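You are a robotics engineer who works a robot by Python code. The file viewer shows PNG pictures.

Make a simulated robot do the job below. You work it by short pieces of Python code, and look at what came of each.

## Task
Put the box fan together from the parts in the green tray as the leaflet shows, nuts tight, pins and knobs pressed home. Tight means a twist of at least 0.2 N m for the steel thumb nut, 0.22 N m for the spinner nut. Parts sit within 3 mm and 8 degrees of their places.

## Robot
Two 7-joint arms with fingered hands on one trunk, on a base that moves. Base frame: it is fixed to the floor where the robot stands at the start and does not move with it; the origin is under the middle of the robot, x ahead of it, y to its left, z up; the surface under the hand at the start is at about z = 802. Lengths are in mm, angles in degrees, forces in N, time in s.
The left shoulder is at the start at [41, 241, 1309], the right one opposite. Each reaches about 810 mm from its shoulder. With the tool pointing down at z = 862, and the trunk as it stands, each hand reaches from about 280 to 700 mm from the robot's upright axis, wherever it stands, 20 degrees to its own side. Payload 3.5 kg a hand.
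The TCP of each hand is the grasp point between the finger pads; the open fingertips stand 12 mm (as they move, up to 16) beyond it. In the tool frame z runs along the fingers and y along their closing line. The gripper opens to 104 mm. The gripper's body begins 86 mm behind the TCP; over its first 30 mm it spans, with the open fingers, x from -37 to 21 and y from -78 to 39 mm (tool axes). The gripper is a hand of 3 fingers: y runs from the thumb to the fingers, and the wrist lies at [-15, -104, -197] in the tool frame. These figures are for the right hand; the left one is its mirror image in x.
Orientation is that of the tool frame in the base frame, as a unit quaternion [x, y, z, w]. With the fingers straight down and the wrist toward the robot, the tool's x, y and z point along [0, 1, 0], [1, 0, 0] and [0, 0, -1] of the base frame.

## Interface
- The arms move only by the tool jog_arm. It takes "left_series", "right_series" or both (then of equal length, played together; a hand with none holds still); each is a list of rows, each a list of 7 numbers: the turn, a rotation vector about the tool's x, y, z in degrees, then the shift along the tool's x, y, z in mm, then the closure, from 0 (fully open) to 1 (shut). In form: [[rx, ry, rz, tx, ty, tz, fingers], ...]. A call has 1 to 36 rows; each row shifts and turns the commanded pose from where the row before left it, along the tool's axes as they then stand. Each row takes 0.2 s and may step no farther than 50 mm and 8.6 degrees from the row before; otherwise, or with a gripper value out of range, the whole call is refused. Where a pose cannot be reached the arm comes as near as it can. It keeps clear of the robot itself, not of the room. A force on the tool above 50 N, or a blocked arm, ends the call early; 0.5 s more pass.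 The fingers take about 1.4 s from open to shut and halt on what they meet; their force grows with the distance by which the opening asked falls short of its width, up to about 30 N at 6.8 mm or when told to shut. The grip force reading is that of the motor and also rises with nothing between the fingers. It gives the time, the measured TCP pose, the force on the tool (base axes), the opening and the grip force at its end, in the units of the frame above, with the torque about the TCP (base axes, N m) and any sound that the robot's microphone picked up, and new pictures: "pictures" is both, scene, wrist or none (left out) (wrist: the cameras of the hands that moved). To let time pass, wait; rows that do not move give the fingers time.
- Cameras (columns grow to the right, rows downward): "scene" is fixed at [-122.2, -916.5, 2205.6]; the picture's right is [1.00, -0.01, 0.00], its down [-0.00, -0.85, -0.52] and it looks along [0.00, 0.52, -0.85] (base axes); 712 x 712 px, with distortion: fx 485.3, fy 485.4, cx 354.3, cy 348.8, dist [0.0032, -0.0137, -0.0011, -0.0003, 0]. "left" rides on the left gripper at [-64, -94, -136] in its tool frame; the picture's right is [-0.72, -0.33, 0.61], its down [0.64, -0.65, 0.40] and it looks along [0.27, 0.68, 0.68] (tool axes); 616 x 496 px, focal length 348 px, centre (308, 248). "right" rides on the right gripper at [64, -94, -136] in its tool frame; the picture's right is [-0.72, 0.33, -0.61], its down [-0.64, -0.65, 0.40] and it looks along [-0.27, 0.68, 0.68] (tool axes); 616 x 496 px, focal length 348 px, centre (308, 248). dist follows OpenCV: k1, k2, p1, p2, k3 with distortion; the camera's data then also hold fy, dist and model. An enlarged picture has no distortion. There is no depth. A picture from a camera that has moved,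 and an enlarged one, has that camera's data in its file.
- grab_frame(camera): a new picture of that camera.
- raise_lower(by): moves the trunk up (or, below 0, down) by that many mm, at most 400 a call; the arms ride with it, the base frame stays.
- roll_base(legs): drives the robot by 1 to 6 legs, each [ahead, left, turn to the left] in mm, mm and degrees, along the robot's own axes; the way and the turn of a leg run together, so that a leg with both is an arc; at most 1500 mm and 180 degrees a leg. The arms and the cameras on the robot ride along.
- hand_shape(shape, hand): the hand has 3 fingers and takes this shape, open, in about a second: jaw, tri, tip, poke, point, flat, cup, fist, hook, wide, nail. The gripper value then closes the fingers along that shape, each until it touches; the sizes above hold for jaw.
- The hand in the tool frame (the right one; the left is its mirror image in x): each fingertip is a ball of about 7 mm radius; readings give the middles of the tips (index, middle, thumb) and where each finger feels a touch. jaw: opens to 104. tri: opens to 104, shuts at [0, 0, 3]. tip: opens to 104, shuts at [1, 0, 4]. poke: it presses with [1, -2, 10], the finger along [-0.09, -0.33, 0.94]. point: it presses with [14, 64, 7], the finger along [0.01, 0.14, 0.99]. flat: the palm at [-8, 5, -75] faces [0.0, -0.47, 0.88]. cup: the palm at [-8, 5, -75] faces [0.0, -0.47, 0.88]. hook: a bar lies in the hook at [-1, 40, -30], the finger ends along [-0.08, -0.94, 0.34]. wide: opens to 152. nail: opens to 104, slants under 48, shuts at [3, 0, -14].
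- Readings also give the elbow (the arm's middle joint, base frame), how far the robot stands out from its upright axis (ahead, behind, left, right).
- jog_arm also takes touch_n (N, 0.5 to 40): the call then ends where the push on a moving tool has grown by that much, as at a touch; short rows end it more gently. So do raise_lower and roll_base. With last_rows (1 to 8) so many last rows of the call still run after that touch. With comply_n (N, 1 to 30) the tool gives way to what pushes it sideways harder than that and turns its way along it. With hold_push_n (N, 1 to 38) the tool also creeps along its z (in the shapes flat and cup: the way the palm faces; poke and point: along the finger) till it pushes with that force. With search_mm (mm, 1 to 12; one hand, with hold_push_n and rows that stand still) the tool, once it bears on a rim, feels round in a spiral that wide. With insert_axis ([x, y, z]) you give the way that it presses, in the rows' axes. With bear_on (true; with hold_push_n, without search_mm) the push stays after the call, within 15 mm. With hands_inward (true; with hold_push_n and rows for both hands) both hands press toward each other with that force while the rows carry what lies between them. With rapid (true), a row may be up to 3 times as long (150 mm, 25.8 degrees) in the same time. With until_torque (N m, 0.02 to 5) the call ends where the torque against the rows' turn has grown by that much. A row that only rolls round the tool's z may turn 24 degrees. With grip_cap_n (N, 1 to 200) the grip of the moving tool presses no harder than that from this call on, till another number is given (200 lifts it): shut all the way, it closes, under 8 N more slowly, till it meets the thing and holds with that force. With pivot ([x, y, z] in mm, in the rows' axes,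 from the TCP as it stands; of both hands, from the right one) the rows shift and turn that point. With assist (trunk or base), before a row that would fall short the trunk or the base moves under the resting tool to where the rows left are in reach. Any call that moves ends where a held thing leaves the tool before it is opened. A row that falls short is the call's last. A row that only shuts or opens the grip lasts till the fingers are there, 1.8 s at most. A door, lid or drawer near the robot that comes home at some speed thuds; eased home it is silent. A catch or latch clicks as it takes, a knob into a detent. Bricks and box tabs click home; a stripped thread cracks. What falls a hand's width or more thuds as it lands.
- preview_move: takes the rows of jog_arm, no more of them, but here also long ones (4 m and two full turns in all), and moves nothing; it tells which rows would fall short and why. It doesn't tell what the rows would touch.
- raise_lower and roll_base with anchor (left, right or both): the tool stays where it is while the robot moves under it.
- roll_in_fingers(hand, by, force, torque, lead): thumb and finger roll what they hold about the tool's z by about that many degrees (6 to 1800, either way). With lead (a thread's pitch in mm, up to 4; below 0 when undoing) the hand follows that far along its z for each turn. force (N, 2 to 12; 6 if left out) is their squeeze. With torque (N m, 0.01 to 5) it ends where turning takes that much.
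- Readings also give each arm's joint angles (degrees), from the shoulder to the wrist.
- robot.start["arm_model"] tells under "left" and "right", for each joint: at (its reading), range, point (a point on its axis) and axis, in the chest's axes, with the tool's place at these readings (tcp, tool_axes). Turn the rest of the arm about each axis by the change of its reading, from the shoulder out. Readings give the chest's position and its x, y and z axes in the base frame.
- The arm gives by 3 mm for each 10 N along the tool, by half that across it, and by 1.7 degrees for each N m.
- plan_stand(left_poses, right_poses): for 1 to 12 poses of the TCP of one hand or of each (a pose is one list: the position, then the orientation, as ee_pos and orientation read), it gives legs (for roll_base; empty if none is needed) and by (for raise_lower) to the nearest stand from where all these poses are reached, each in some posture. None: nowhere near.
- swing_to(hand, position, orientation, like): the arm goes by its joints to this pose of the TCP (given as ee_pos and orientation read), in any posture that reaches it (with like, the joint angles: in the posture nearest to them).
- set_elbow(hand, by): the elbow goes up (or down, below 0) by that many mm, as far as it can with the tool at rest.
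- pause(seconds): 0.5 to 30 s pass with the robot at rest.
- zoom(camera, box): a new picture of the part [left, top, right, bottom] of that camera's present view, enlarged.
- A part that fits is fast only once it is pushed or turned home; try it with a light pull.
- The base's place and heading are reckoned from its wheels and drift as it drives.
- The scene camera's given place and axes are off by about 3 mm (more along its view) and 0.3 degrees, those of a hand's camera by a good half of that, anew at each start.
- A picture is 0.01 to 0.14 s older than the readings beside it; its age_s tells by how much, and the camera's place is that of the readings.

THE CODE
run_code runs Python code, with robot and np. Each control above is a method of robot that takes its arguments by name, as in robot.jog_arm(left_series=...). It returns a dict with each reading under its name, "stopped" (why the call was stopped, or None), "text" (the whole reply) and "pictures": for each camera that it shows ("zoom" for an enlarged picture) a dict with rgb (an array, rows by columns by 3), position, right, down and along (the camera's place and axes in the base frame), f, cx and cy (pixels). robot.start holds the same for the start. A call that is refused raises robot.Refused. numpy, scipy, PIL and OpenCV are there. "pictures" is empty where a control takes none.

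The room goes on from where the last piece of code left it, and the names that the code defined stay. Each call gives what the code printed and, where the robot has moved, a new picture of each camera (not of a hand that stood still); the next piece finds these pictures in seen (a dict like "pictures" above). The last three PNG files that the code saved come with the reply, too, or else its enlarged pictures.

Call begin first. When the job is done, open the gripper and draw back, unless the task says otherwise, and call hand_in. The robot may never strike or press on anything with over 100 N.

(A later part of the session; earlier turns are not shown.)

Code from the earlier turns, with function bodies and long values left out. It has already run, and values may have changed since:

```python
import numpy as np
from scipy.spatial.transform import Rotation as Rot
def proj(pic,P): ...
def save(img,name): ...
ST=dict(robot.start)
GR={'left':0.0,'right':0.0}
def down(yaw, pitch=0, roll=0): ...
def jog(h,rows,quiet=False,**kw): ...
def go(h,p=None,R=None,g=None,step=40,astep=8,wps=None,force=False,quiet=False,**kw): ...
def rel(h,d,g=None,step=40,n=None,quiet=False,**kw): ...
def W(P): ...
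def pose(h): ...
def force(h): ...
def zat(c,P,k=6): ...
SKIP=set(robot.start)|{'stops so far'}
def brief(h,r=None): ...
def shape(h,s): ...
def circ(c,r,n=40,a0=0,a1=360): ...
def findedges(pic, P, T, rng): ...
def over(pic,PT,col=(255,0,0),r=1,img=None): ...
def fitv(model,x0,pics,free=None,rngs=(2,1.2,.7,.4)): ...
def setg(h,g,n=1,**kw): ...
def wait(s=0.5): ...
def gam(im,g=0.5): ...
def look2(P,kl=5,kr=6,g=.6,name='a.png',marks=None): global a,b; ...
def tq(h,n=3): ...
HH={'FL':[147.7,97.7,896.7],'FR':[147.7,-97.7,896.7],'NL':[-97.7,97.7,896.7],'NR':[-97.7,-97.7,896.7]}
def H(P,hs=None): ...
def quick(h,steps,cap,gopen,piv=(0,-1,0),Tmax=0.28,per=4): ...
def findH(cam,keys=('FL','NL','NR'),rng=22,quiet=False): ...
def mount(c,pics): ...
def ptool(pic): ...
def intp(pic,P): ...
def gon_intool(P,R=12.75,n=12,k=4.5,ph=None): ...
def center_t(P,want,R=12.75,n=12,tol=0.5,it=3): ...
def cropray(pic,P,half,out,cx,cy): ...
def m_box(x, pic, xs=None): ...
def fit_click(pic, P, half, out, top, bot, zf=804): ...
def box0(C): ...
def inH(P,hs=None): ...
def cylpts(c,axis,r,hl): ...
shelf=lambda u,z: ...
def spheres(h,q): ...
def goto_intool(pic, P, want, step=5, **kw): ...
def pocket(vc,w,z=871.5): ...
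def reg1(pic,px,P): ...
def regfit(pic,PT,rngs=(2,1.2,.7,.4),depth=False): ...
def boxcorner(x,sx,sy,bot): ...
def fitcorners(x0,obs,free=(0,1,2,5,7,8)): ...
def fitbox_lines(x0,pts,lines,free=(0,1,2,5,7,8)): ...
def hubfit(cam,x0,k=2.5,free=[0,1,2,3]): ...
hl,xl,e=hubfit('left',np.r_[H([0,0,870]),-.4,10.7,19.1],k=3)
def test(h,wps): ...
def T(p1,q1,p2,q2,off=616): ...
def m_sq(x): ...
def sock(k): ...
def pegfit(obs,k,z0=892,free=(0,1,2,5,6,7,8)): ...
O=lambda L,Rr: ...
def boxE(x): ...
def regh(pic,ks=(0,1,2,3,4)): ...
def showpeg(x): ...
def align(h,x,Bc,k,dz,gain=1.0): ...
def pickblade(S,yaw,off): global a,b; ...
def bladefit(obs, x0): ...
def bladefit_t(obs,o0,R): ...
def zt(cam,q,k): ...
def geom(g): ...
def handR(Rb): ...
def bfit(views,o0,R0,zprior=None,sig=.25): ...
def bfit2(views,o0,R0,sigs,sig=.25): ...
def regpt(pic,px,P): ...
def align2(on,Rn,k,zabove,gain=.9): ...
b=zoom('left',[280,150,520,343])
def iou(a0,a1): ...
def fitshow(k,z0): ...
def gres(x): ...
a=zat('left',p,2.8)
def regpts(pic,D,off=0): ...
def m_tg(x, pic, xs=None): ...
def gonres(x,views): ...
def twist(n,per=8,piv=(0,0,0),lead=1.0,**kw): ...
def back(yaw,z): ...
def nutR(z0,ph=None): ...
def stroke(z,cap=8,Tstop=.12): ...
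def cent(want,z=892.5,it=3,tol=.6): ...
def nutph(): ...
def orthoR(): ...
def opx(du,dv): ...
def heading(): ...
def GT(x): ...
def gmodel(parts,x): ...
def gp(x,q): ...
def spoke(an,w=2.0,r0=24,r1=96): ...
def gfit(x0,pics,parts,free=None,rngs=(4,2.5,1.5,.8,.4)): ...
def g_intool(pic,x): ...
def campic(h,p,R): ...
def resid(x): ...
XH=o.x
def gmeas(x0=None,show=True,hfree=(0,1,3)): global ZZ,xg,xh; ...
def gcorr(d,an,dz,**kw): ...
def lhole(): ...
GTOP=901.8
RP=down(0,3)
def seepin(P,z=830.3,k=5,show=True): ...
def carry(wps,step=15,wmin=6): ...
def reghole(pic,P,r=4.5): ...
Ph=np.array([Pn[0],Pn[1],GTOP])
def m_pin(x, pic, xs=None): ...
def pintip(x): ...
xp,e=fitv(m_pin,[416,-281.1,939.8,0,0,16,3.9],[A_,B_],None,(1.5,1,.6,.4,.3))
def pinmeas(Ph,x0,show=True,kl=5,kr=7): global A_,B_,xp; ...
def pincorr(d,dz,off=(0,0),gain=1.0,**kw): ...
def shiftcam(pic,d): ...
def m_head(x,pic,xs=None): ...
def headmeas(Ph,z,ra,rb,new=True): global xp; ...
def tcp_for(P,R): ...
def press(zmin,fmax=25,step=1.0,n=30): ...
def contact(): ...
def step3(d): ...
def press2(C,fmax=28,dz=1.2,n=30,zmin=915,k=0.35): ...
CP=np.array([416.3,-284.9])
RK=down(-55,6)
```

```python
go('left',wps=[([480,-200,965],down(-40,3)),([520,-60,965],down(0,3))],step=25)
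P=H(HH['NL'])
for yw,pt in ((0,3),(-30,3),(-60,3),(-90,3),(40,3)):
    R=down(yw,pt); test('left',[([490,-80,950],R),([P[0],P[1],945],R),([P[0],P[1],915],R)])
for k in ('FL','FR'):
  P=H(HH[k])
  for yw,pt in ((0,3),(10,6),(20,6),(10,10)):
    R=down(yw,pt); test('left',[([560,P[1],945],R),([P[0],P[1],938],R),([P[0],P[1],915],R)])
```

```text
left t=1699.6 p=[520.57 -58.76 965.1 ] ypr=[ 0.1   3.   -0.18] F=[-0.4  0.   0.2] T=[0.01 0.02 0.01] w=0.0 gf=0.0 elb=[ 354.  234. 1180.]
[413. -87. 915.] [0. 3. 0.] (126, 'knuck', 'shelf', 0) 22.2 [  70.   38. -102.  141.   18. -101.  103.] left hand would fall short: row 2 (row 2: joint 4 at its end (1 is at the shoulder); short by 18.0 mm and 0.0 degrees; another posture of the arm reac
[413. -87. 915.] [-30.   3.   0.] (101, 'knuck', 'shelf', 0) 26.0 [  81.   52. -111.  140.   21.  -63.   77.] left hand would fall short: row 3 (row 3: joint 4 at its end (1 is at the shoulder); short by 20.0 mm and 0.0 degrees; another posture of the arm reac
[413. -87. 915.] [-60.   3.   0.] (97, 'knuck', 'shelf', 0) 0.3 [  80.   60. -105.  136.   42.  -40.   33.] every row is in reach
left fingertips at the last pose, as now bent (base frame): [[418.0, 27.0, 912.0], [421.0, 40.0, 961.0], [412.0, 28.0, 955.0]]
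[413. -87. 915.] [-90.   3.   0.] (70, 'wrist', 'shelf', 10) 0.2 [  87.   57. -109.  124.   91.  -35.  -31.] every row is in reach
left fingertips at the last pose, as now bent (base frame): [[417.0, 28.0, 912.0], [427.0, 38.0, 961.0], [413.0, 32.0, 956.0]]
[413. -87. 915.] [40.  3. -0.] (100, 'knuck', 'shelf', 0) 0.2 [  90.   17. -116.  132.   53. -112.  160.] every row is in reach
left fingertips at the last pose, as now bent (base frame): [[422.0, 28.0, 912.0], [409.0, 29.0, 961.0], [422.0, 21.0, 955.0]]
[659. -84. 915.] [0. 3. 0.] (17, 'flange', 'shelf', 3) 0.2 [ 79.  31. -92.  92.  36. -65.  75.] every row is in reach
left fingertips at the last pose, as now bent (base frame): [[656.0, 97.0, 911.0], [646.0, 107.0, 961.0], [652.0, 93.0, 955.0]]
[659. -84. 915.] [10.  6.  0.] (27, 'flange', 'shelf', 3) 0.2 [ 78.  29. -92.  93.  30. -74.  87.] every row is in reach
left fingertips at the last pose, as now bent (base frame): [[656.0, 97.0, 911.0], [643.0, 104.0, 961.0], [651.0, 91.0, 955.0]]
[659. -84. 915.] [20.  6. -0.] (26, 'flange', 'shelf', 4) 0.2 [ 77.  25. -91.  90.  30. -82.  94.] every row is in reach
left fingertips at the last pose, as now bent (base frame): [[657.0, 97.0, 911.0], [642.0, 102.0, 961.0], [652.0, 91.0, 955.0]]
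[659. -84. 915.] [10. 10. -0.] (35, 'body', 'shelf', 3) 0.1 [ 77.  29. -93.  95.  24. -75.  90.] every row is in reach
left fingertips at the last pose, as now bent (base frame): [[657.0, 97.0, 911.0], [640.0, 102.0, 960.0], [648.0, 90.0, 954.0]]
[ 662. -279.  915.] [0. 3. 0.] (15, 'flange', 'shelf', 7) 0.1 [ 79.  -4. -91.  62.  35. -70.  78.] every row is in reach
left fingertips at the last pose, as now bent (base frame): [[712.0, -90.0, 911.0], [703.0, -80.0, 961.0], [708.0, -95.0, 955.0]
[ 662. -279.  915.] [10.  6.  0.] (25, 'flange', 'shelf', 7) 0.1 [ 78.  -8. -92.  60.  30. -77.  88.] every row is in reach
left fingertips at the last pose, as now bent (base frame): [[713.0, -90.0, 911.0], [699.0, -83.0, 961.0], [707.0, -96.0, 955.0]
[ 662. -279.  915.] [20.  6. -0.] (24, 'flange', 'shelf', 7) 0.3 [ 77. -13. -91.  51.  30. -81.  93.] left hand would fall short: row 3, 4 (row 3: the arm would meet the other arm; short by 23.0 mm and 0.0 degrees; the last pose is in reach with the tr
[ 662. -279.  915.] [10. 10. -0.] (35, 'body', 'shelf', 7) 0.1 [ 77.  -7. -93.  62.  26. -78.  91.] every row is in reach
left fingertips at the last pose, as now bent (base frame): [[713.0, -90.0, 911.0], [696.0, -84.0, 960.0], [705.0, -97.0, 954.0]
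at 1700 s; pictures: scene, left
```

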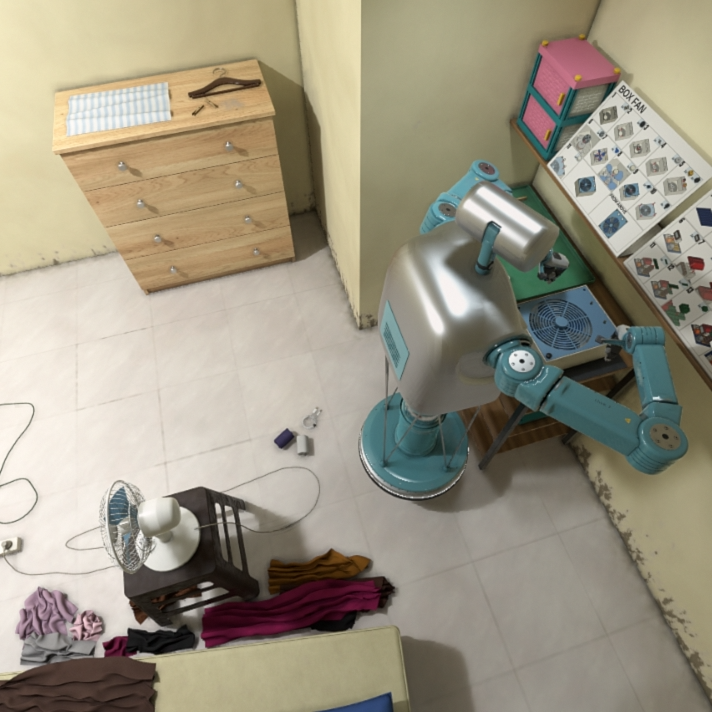

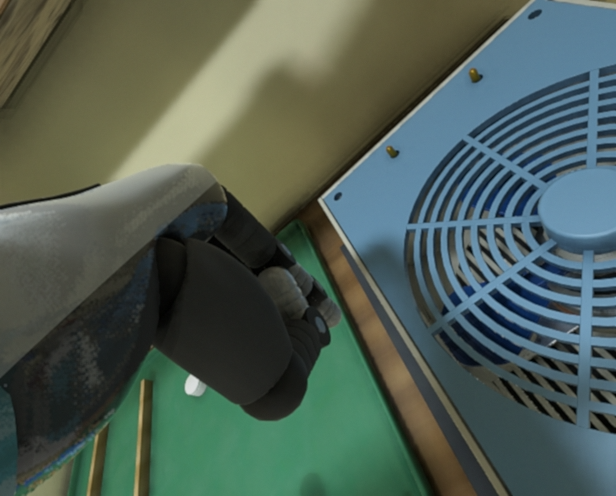

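```python
def pickpin(v,R=RP,zg=833.8):
    setg('left',0.68,grip_cap_n=6)
    go('left',wps=[([480,v,900],R),([432.3,v+0.8,856],R)],step=20,quiet=True)
    wait(.6); d=seepin([432.5,v+.8],show=False)
    rel('left',[d[0],d[1],-13],step=4,quiet=True); wait(.6); d=seepin([432.5,v+.8],show=False)
    r=rel('left',[d[0]+.8,d[1],d[2]+3.8],step=1.5,touch_n=2); wait(.6); d=seepin([432.5,v+.8])
    return d
shape('left','tri')
d=pickpin(66)
```

```text
left t=1700.5 p=[520.49 -59.05 965.1 ] ypr=[ 0.11  3.16 -0.2 ] F=[-0.2 -0.9 -0.7] T=[-0.    0.03 -0.01] w=93.0 gf=0.2 elb=[ 354.  234. 1180.]
[[-7.0, 52.2, 5.4], [8.8, 51.1, 4.3], [-1.2, -55.3, 2.7]]
w 31.7 gf 0.0 tips [[-7.8, 20.6, 4.0], [8.7, 23.0, 3.5], [0.5, -23.2, 3.1]] {'left_mean force': [-0.14, -0.22, -0.01], 'right_mean force': [0.12, -0.05, 0.07]}
pin [429.74  66.89 830.3 ] 0.08 minus TCP [  0.12   0.63 -23.71]
pin [430.86  68.31 830.3 ] 0.05 minus TCP [  0.21  -0.03 -12.6 ]
left t=1709.3 p=[429.59  68.02 833.7 ] ypr=[-0.15  2.7   0.03] F=[-0.2 -0.8  0. ] T=[-0.04 -0.02  0.01] w=33.9 gf=0.0 elb=[ 224.  314. 1163.]
pin [429.42  67.97 830.3 ] 0.08 minus TCP [-0.18 -0.45 -3.76]
at 1710 s; pictures: scene, left, a.png
```

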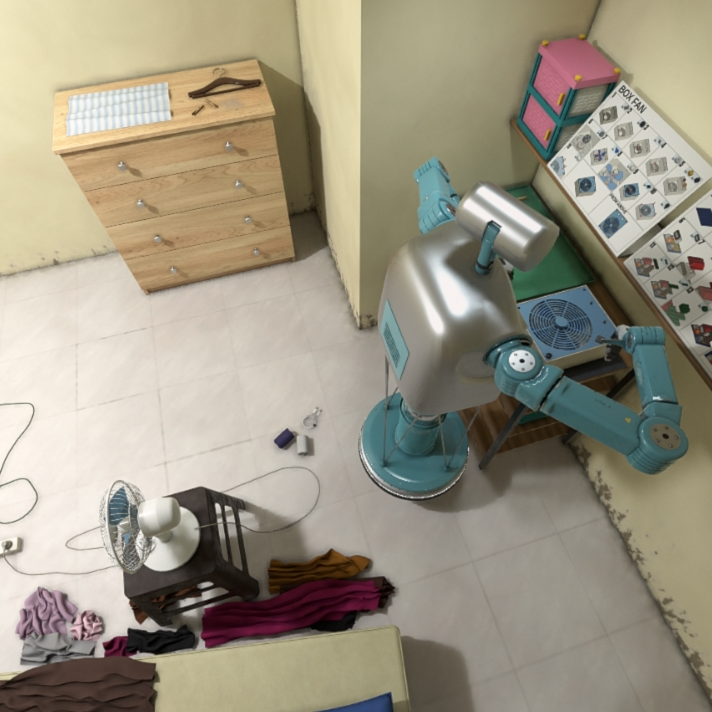

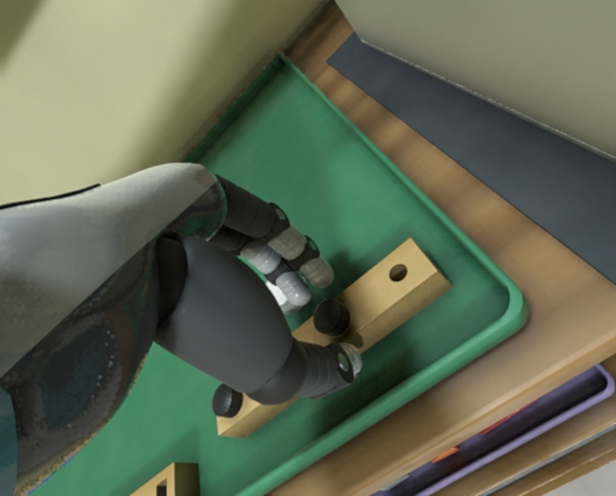

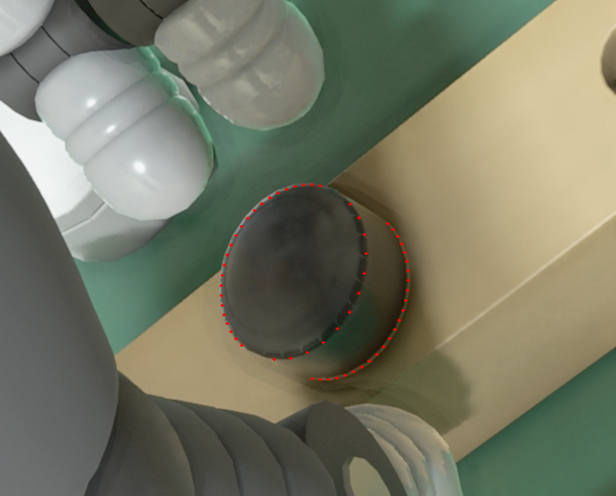

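```python
def grippin():
    setg('left',1.0,grip_cap_n=5); wait(.6)
    print(ST['left_grip_width'],ST['left_grip_force'],ST['left_touch'],W(ST['left_mean force']).round(1))
    r=rel('left',[0,0,3],step=.7,quiet=True); wait(.5); print(ST['left_grip_width'],ST['left_touch'],W(ST['left_mean force']).round(1))
    r=rel('left',[0,0,22],step=2,quiet=True); wait(.6); print(ST['left_grip_width'],ST['left_touch'],ST['left_fingertips'],W(ST['left_mean force']).round(1))
    p=pose('left')[0]; pic=zat('left',p+[0,0,-12],5); save(gam(pic['rgb'],.6),'a.png')
rel('left',[1.0,-0.4,0],step=1,quiet=True)
grippin()
```

```text
w 13.4 gf 4.9 tips [[-9.2, 10.1, 2.7], [8.8, 12.7, 4.7], [-0.4, -17.5, 3.6]] {'left_mean force': [-0.15, -0.01, 0.24], 'left_touch': [[-7.5, 6.2, 4.8], [2.8, 8.9, 10.3], [-1.5, -12.3, 4.1]], 'right_mean force': [0.04, 0.09, 0.06]}
10.5 4.8 [[-5.8, 5.5, 4.1], [4.6, 9.6, 10.8], [0.2, -10.2, 3.8]] [0.6 0.1 0.9]
11.3 [[-6.4, 5.1, 3.4], [4.1, 4.4, 3.7], [-0.5, -10.6, 3.3]] [-0.5  0.1 -0.5]
10.6 [[-7.0, 4.6, 4.2], None, [-1.2, -11.2, 3.0]] [[-8.5, 10.7, 3.8], [9.0, 9.9, 2.7], [-0.9, -17.1, 3.8]] [-0.   0.4 -0.1]
at 1718 s; pictures: scene, left, a.png
```

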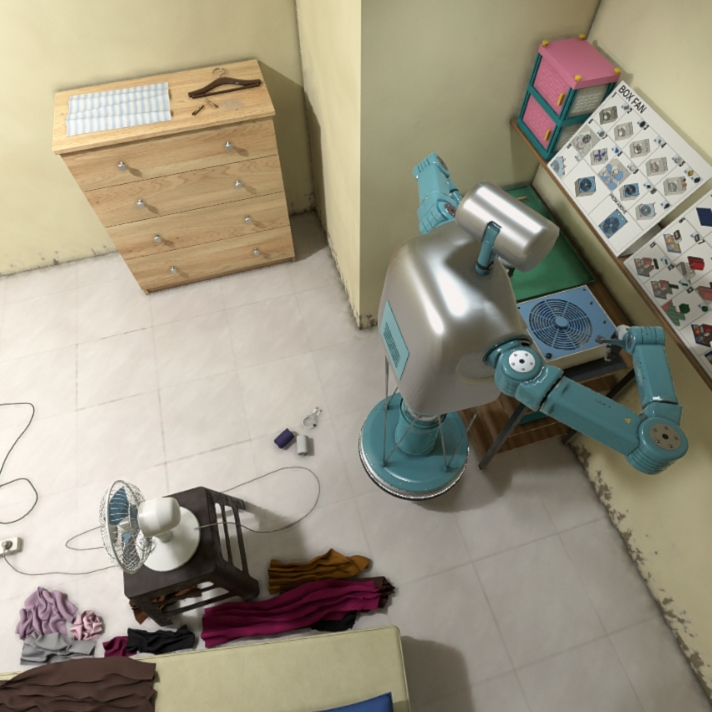

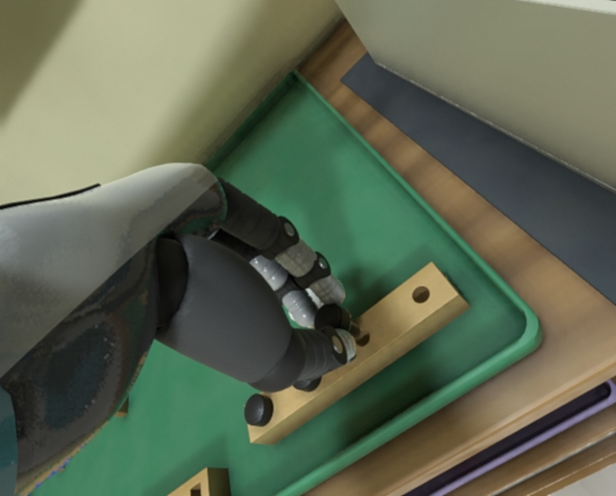

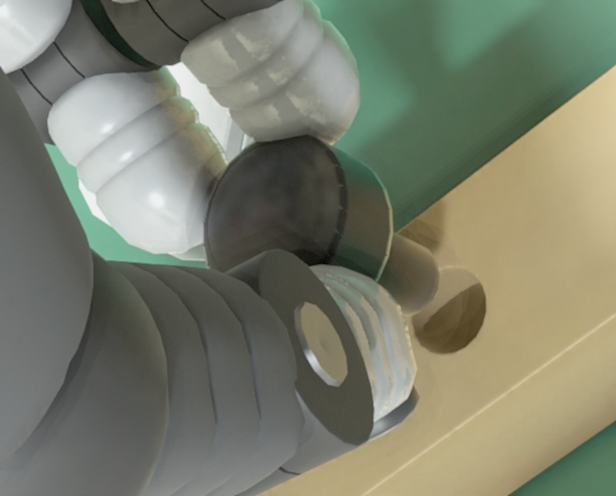

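```python
setg('left',1.0,n=2,grip_cap_n=6.5)
for i in range(3):
    r=wait(.6); print(ST['left_grip_width'],ST['left_grip_force'],r.get('left_touch'),ST['left_fingertips'])
p=pose('left')[0]; pic=zat('left',p+[0,0,-12],5); save(gam(pic['rgb'],.6),'a.png')
```

```text
w 10.6 gf 3.3 tips [[-8.5, 10.7, 3.8], [9.0, 9.9, 2.7], [-0.9, -17.1, 3.8]] {'left_mean force': [0.12, 0.07, -0.46], 'left_touch': [[-6.1, 5.0, 4.0], None, [-0.8, -11.3, 3.3]], 'right_mean force': [0.34, 0.15, -0.05]}
10.6 3.0 [[-7.0, 3.8, 3.9], None, [-0.8, -10.8, 2.7]] [[-8.5, 10.7, 3.8], [9.0, 9.9, 2.7], [-0.9, -17.1, 3.8]]
10.6 2.8 [[-6.7, 5.2, 3.9], None, [-0.5, -11.0, 3.8]] [[-8.5, 10.7, 3.8], [9.0, 9.9, 2.7], [-0.9, -17.1, 3.8]]
10.4 4.1 [[-7.0, 5.4, 3.8], [4.5, 5.0, 3.2], [-0.2, -10.9, 2.9]] [[-8.5, 10.7, 3.8], [9.0, 9.9, 2.7], [0.4, -17.2, 2.8]]
at 1720 s; pictures: scene, a.png
```

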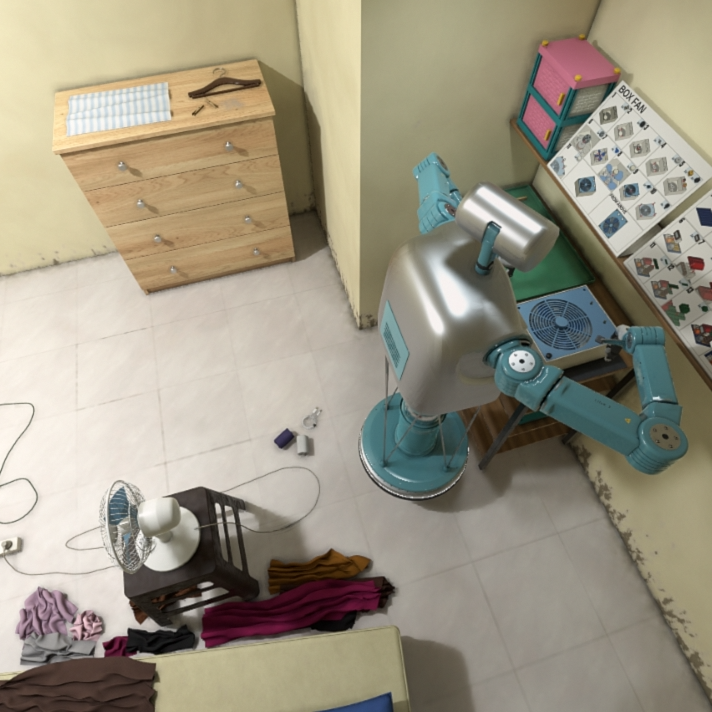

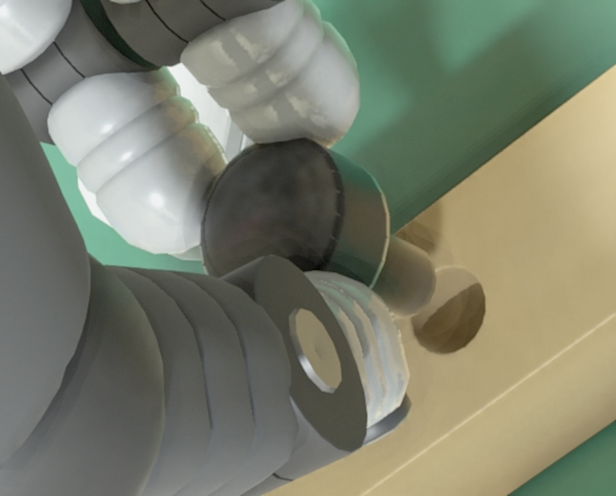

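```python
Pn=H(HH['FL']); Ph=np.array([Pn[0],Pn[1],GTOP]); RP2=down(5,4)
carry([([490,50,895],RP),([560,10,940],RP2),([620,-50,940],RP2),([Pn[0]+1.5,Pn[1]-1,939],RP2)])
wait(.6); brief('left')
look2(Ph+[0,-1,10],5,8)
```

```text
[490.3  48.9 894.4] 10.5 4.8 [[-7.3, 4.2, 4.4], [5.1, 5.4, 3.0], [-0.6, -11.1, 3.3]]
[561.5   9.5 941.5] 11.6 4.5 [[-6.5, 5.5, 4.1], [5.3, 5.4, 2.4], [0.2, -10.6, 3.2]]
[618.2 -50.2 938.8] 11.8 4.8 [[-6.8, 5.2, 3.7], [5.3, 5.0, 3.9], [0.0, -11.2, 3.2]]
near (19, 'flange', 'shelf', 3)
[660.6 -85.7 940.1] 11.8 5.0 [[-7.0, 4.7, 4.3], [5.3, 5.0, 2.9], [0.5, -11.2, 4.0]]
left t=1726.7 p=[660.28 -85.61 939.7 ] ypr=[ 4.87  4.2  -0.03] F=[-0.  -0.5 -0.2] T=[-0.   -0.01  0.01] w=11.8 gf=4.0 elb=[ 404.  159. 1171.]
at 1727 s; pictures: scene, left, a.png
```

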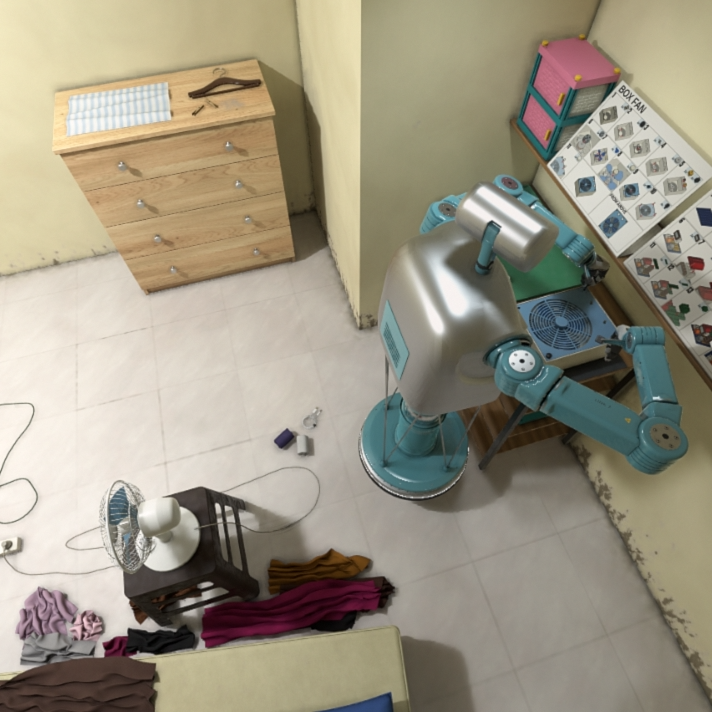

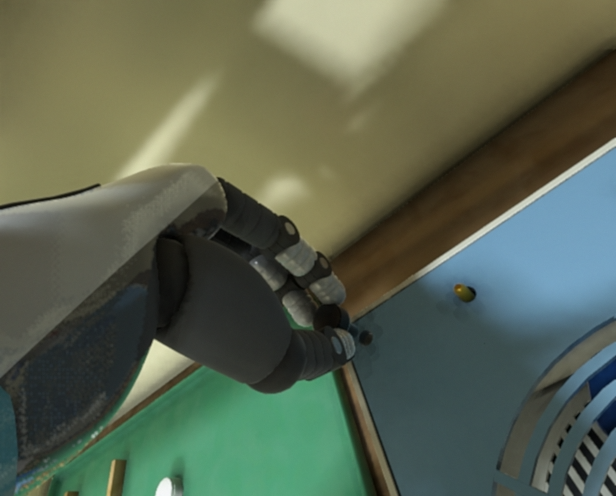

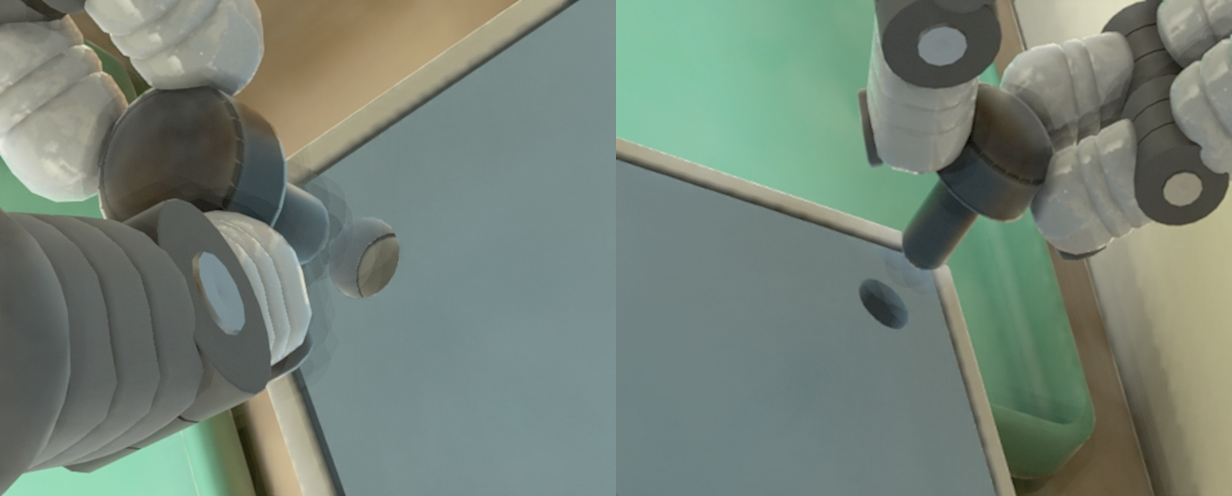

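```python
p=pose('left')[0]
d=pinmeas(Ph,[Ph[0]-0.5,Ph[1]+1,p[2]-2,0,0,15.74,3.9],kr=9)
```

```text
reg [ 1.13 -2.41  0.  ] 7.3 0.07
reg [-1.78 -4.33  0.  ] 11.8 0.03
[658.36 -82.79 936.98  -0.73  -2.44  15.74   3.9 ] 0.081 tip-hole [ 0.51  0.94 12.02]
at 1727 s; pictures: a.png
```

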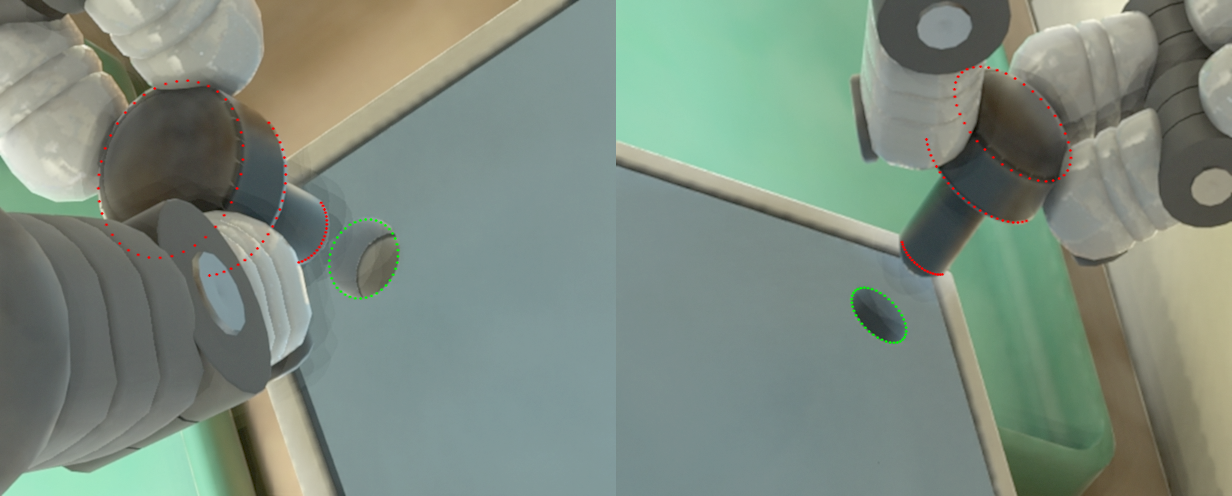

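```python
x0=pincorr(d,-7,gain=.8); wait(.6)
d=pinmeas(Ph,x0,kr=9)
```

```text
left t=1727.9 p=[660.92 -85.9  930.7 ] ypr=[4.86 2.18 0.67] F=[-0.1  0.1 -0.3] T=[-0.01 -0.01  0.  ] w=11.8 gf=4.6 elb=[ 402.  151. 1172.]
  left_touch: [[-7.1, 5.2, 4.9], [5.1, 5.3, 3.1], [0.0, -10.5, 2.6]]
reg [ 0.59 -2.35  0.  ] 7.2 0.05
reg [-1.76 -4.33  0.  ] 7.3 0.04
[657.94 -82.6  929.33  -0.23   0.68  15.74   3.9 ] 0.062 tip-hole [-1.18  1.34  4.34]
at 1729 s; pictures: scene, left, a.png
```

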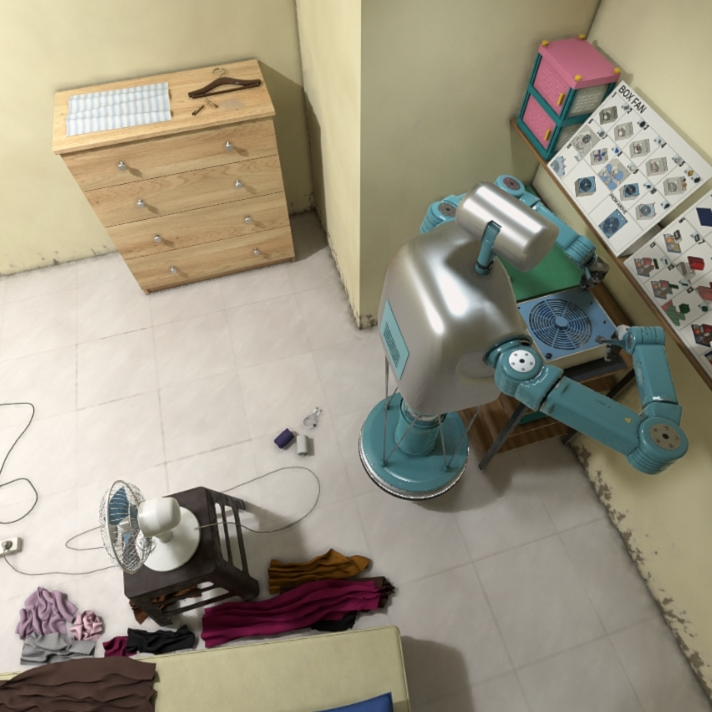

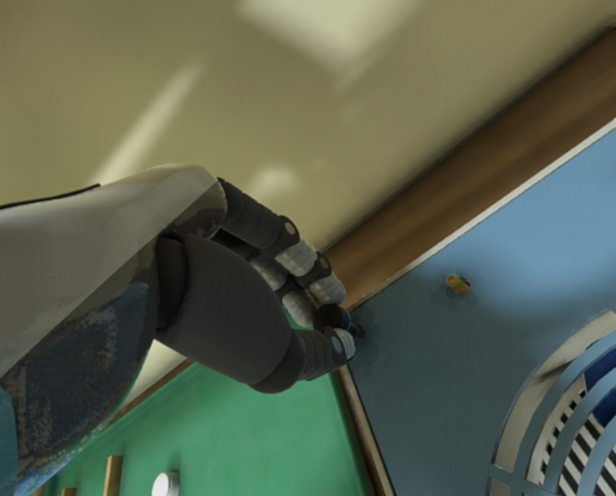

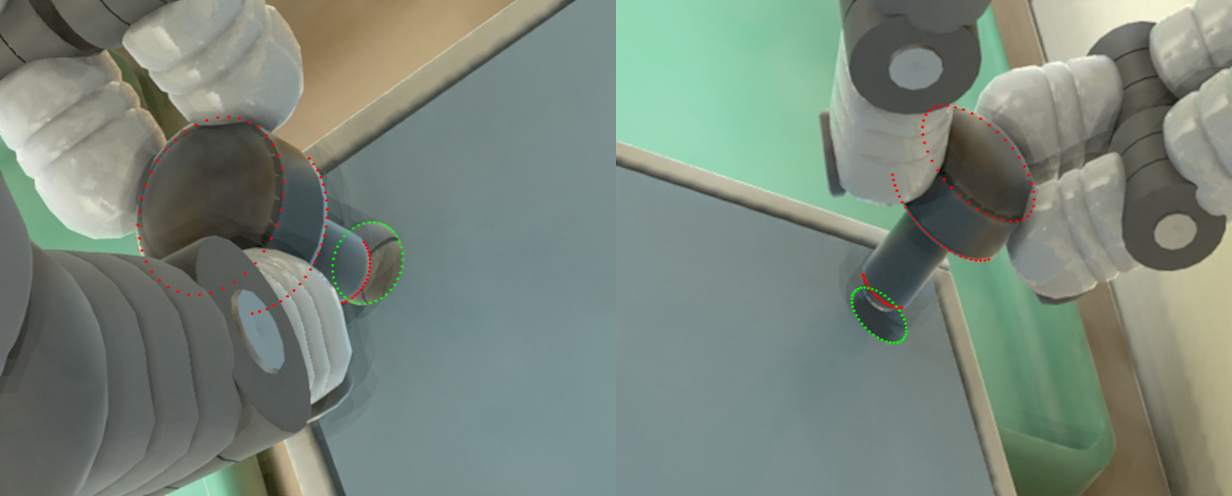

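```python
mv=np.array([-d[0],-d[1],-1.0]); rel('left',mv,step=.8,quiet=True); wait(.6)
d=pinmeas(Ph,xp+[*mv,0,0,0,0],kr=9)
```

```text
reg [ 0.77 -2.84  0.  ] 6.8 0.06
reg [-1.77 -4.24  0.  ] 6.4 0.04
[658.36 -84.79 928.21  -0.21   0.62  15.74   3.9 ] 0.049 tip-hole [-0.73 -0.85  3.22]
at 1730 s; pictures: scene, a.png
```

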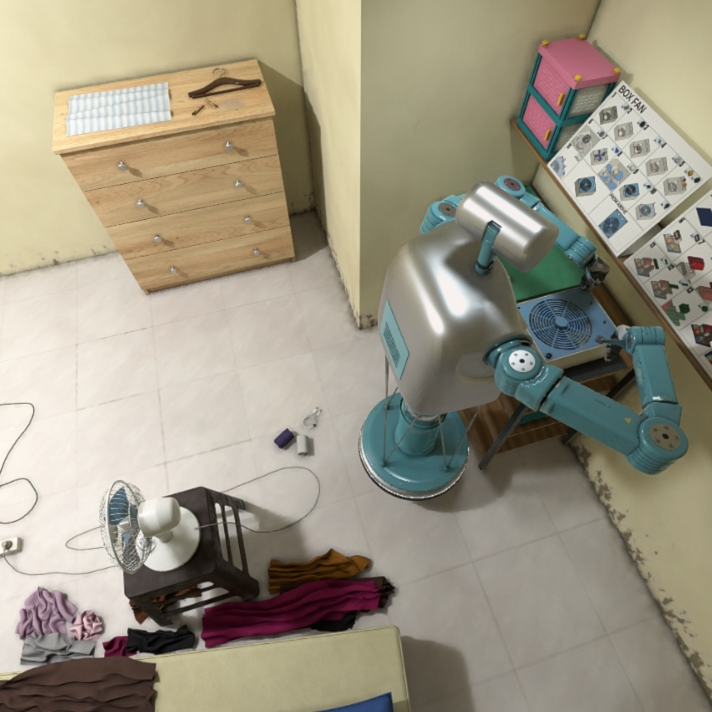

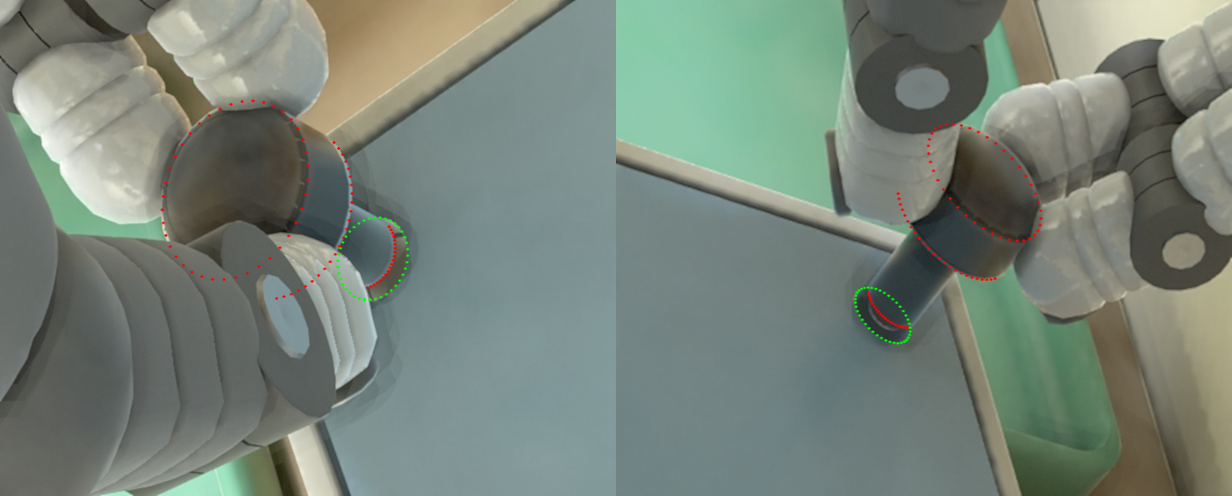

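```python
z0=pose('left')[0][2]
rel('left',[0.55,0.55,-0.5],step=.5,quiet=True)
r=rel('left',[0,0,-16],step=.7,touch_n=2.5); wait(.6)
dz=z0-pose('left')[0][2]
print('went down',dz,W(ST['left_mean force']),ST['left_touch'])
headmeas(Ph,928.2-dz,(0.7,-2.6),(-1.77,-4.3))
```

```text
left t=1733.7 p=[663.63 -86.99 923.8 ] ypr=[4.86 2.18 0.67] F=[-0.   0.2  1.1] T=[-0.   -0.01  0.04] w=10.5 gf=7.0 elb=[ 402.  147. 1170.]
  STOPPED: stopped in row 13 (left hand): the force on the tool changed by as much as was asked; the commanded pose now lies on the row's line, as far along as the tool got
  left_touch: [[-6.0, 4.9, 3.7], [4.5, 4.4, 1.8], [0.5, -11.2, 3.4]]
  stopped in row 13 (left hand): the force on the tool changed by as much as was asked; the commanded pose now lies on the row's line, as far along as the tool got
went down 6.100000000000023 [-0.53 -0.54  1.29] [[-6.0, 3.3, 3.5], [4.7, 4.7, 2.9], [-0.3, -10.9, 3.8]]
[662.04 -83.07 921.58  -3.64  -2.91  15.74   3.9 ] 0.075 head bottom above grille 12.33 tip-hole [ 4.37 -0.52 -3.33]
at 1734 s; pictures: scene, left, a.png
```

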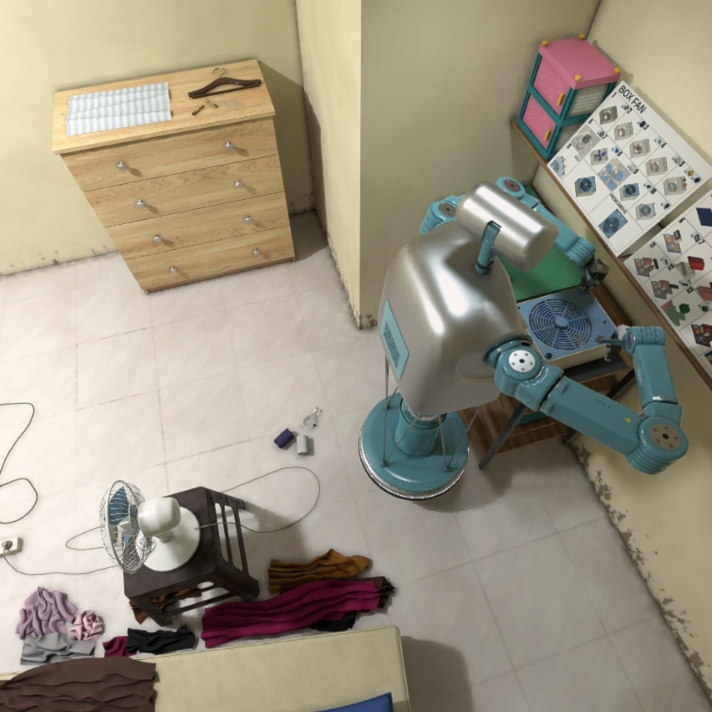

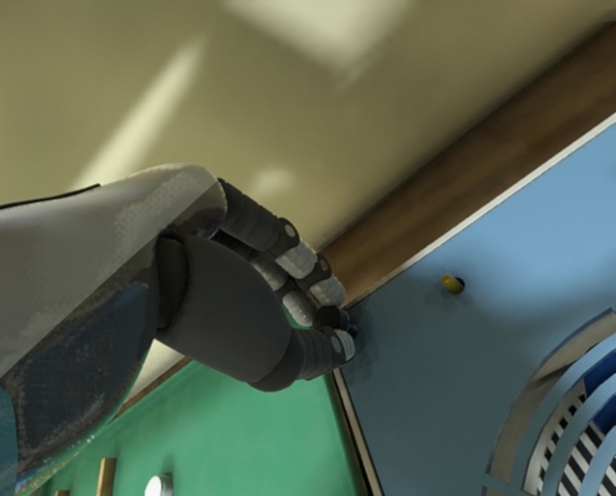

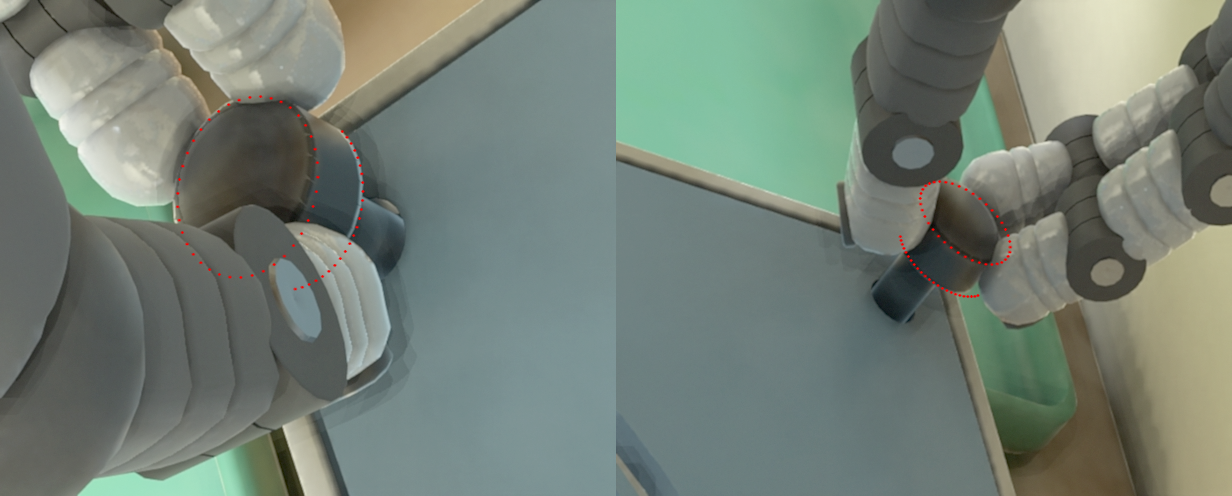

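```python
a=zat('left',Ph+[0.7,-2.6,3],10); b=zat('right',Ph+[-1.8,-4.3,3],20)
A2,B2=shiftcam(a,(0.7,-2.6)),shiftcam(b,(-1.77,-4.3))
save(np.hstack([over(z,circ(Ph,4.5),col=(0,255,0),r=.8,img=gam(z['rgb'],.45)) for z in (A2,B2)]),'a.png')
```

```text
at 1734 s; pictures: a.png
```

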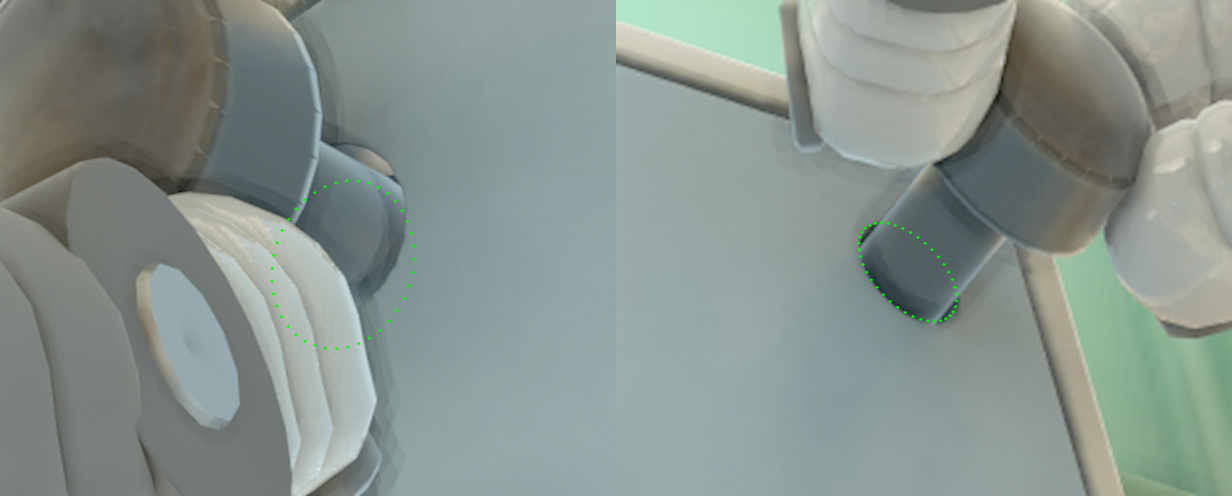

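```python
def wiggle(rad=1.2,push=2.5,turns=1,n=12):
    p0,R=pose('left'); pts=[np.zeros(3)]+[rad*np.array([np.cos(t),np.sin(t),0]) for t in np.linspace(0,2*np.pi*turns,n*turns+1)]+[np.zeros(3)]*3
    rows=[[0,0,0,*R.inv().apply(q-p),GR['left']] for p,q in zip(pts[:-1],pts[1:])]
    r=jog('left',rows,hold_push_n=push,quiet=True); p=pose('left')[0]
    print('wiggle moved',(p-p0).round(1),p.round(1),force('left').round(1),ST['left_grip_width'],r.get('left_touch'),r.get('heard')); return p0[2]-p[2]
dz=wiggle(); wait(.6)
b=zat('right',Ph+[-1.8,-4.3,8],12); a=zat('left',Ph+[0.7,-2.6,8],5); B2=shiftcam(b,(-1.77,-4.3))
x,e=fitv(m_head,[Ph[0],Ph[1],921.6-dz,0,0,15.74,3.9],[B2],[0,2,3,4],(2,1.5,1,.6,.4,.3)); print(x.round(2),e)
save(np.hstack([gam(a['rgb'],.5),over(B2,m_head(x,B2),img=gam(b['rgb'],.5))]),'a.png')
```

```text
wiggle moved [-0.5 -0.5 -2.7] [663.7 -86.7 922.1] [-1.5 -0.2  2.9] 10.3 [[-6.5, 5.2, 3.8], [5.6, 5.7, 2.8], [-0.6, -11.5, 3.1]] None
[660.56 -84.02 919.47   2.99   3.6   15.74   3.9 ] 0.023904423617482976
at 1738 s; pictures: scene, a.png
```

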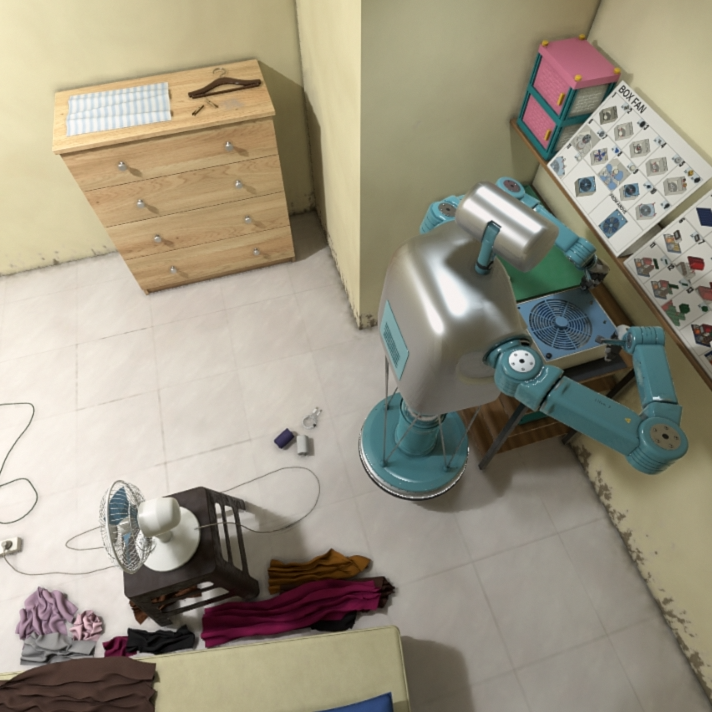

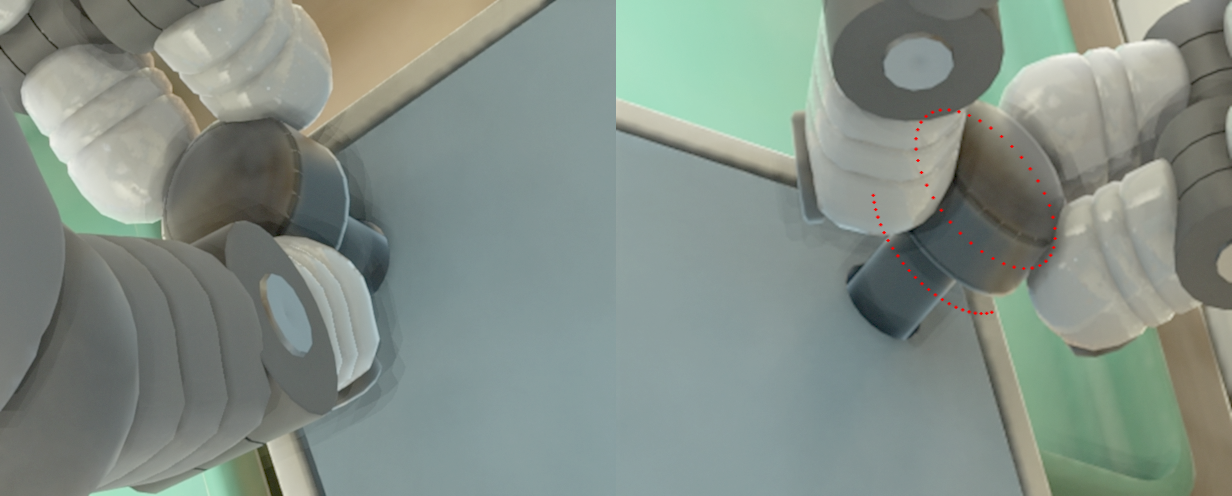

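```python
def inhole_model(Ph):
    def top(x):
        R=Rot.from_rotvec(np.radians([x[1],x[2],0])); return Ph+R.apply([0,0,x[0]+7.45]),R
    def m(x,pic,xs=None): # x: gap under head, tx, ty, left dx, dy, right dx, dy
        c,R=top(x); o=np.array([*(x[3:5] if pic['cam_']=='left' else x[5:7]),0])
        P,T_=m_head(np.r_[c,x[1],x[2]],pic,None if xs is None else np.r_[top(xs)[0],xs[1],xs[2]])
        xs=x if xs is None else xs
        d=pic['position']-Ph; an=np.degrees(np.arctan2(d[1],d[0]))
        P2,T2_=circ(Ph,4.5,16,an-85,an+85)
        return np.vstack([P,P2])+o,np.vstack([T_,T2_])
    return m,top
def leanmeas(Ph,x0,ra=(0,-2.5),rb=(-1.8,-4.3),kr=12):
    global xl
    a=zat('left',Ph+[*ra,8],5); b=zat('right',Ph+[*rb,8],kr); a['cam_']='left'; b['cam_']='right'
    m,top=inhole_model(Ph); best=None
    for g in (0,-1.5,1.5):
      for dx,dy in ((0,0),(1.5,0),(-1.5,0),(0,1.5),(0,-1.5)):
        x,e=fitv(m,[x0[0]+g,x0[1],x0[2],ra[0]+dx,ra[1]+dy,*rb],[a,b],[0,1,2,3,4],(2.5,1.5,1,.6,.4))
        sc=0
        for z in(a,b):
            P,T_=m(x,z); E=findedges(z,P,T_,.35); sc+=np.mean(np.clip(E[2],0,8)*(np.abs(np.sum((proj(z,P)-E[0])*E[1],1)/E[3])<.2))
        if best is None or sc>best[0]: best=(sc,x,e)
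    xl=best[1]; print('gap,tx,ty,..',xl.round(2),round(best[0],1),'head offset',(top(xl)[0]-Ph).round(2))
    save(np.hstack([over(z,m(xl,z),img=gam(z['rgb'],.5),r=.8) for z in(a,b)]),'a.png'); return top(xl)[0]-Ph
ho=leanmeas(Ph,[12,0,4],ra=(2,-2.5))
```

```text
gap,tx,ty,.. [12.87 -0.95  4.89  1.23 -3.04 -1.8  -4.3 ] 9.9 head offset [ 1.73  0.34 20.24]
at 1738 s; pictures: a.png
```

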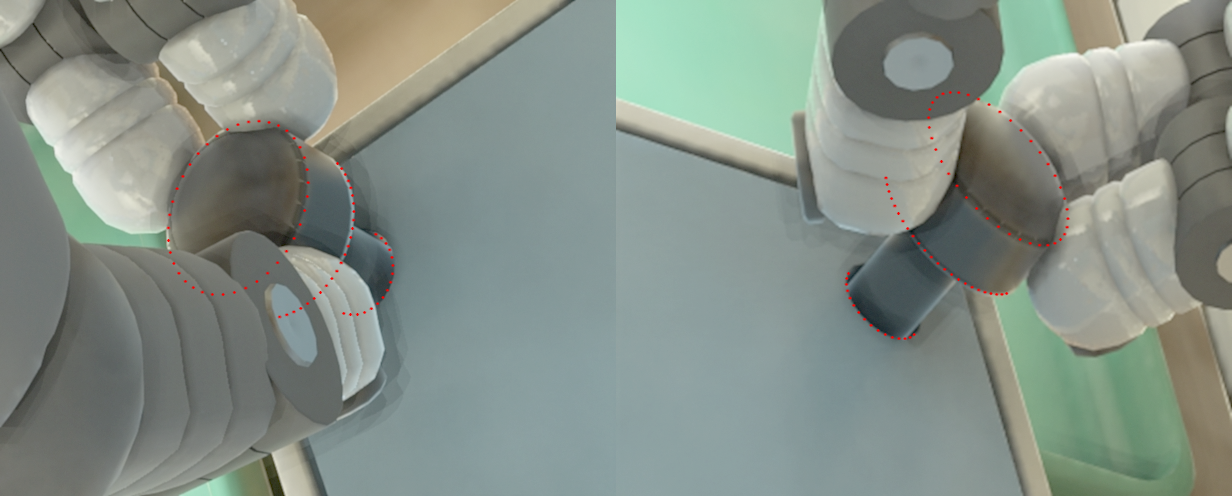

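```python
r=rel('left',[-0.8,-0.2,2.5],step=.6); wait(.6); print(W(ST['left_mean force']))
ho=leanmeas(Ph,[14,-1,2],ra=(1,-2.8))
```

```text
left t=1739.4 p=[662.63 -86.5  925.5 ] ypr=[4.86 2.28 0.73] F=[-0.2  0.3 -0.9] T=[-0.01 -0.02 -0.01] w=10.2 gf=6.5 elb=[ 401.  150. 1166.]
  left_touch: [[-6.3, 5.4, 4.0], [5.3, 5.9, 2.8], [-0.5, -10.5, 3.8]]
[-0.15 -0.31 -0.73]
gap,tx,ty,.. [13.21 -1.97  2.35  0.81 -2.76 -1.8  -4.3 ] 10.3 head offset [ 0.85  0.71 20.63]
at 1740 s; pictures: scene, a.png
```

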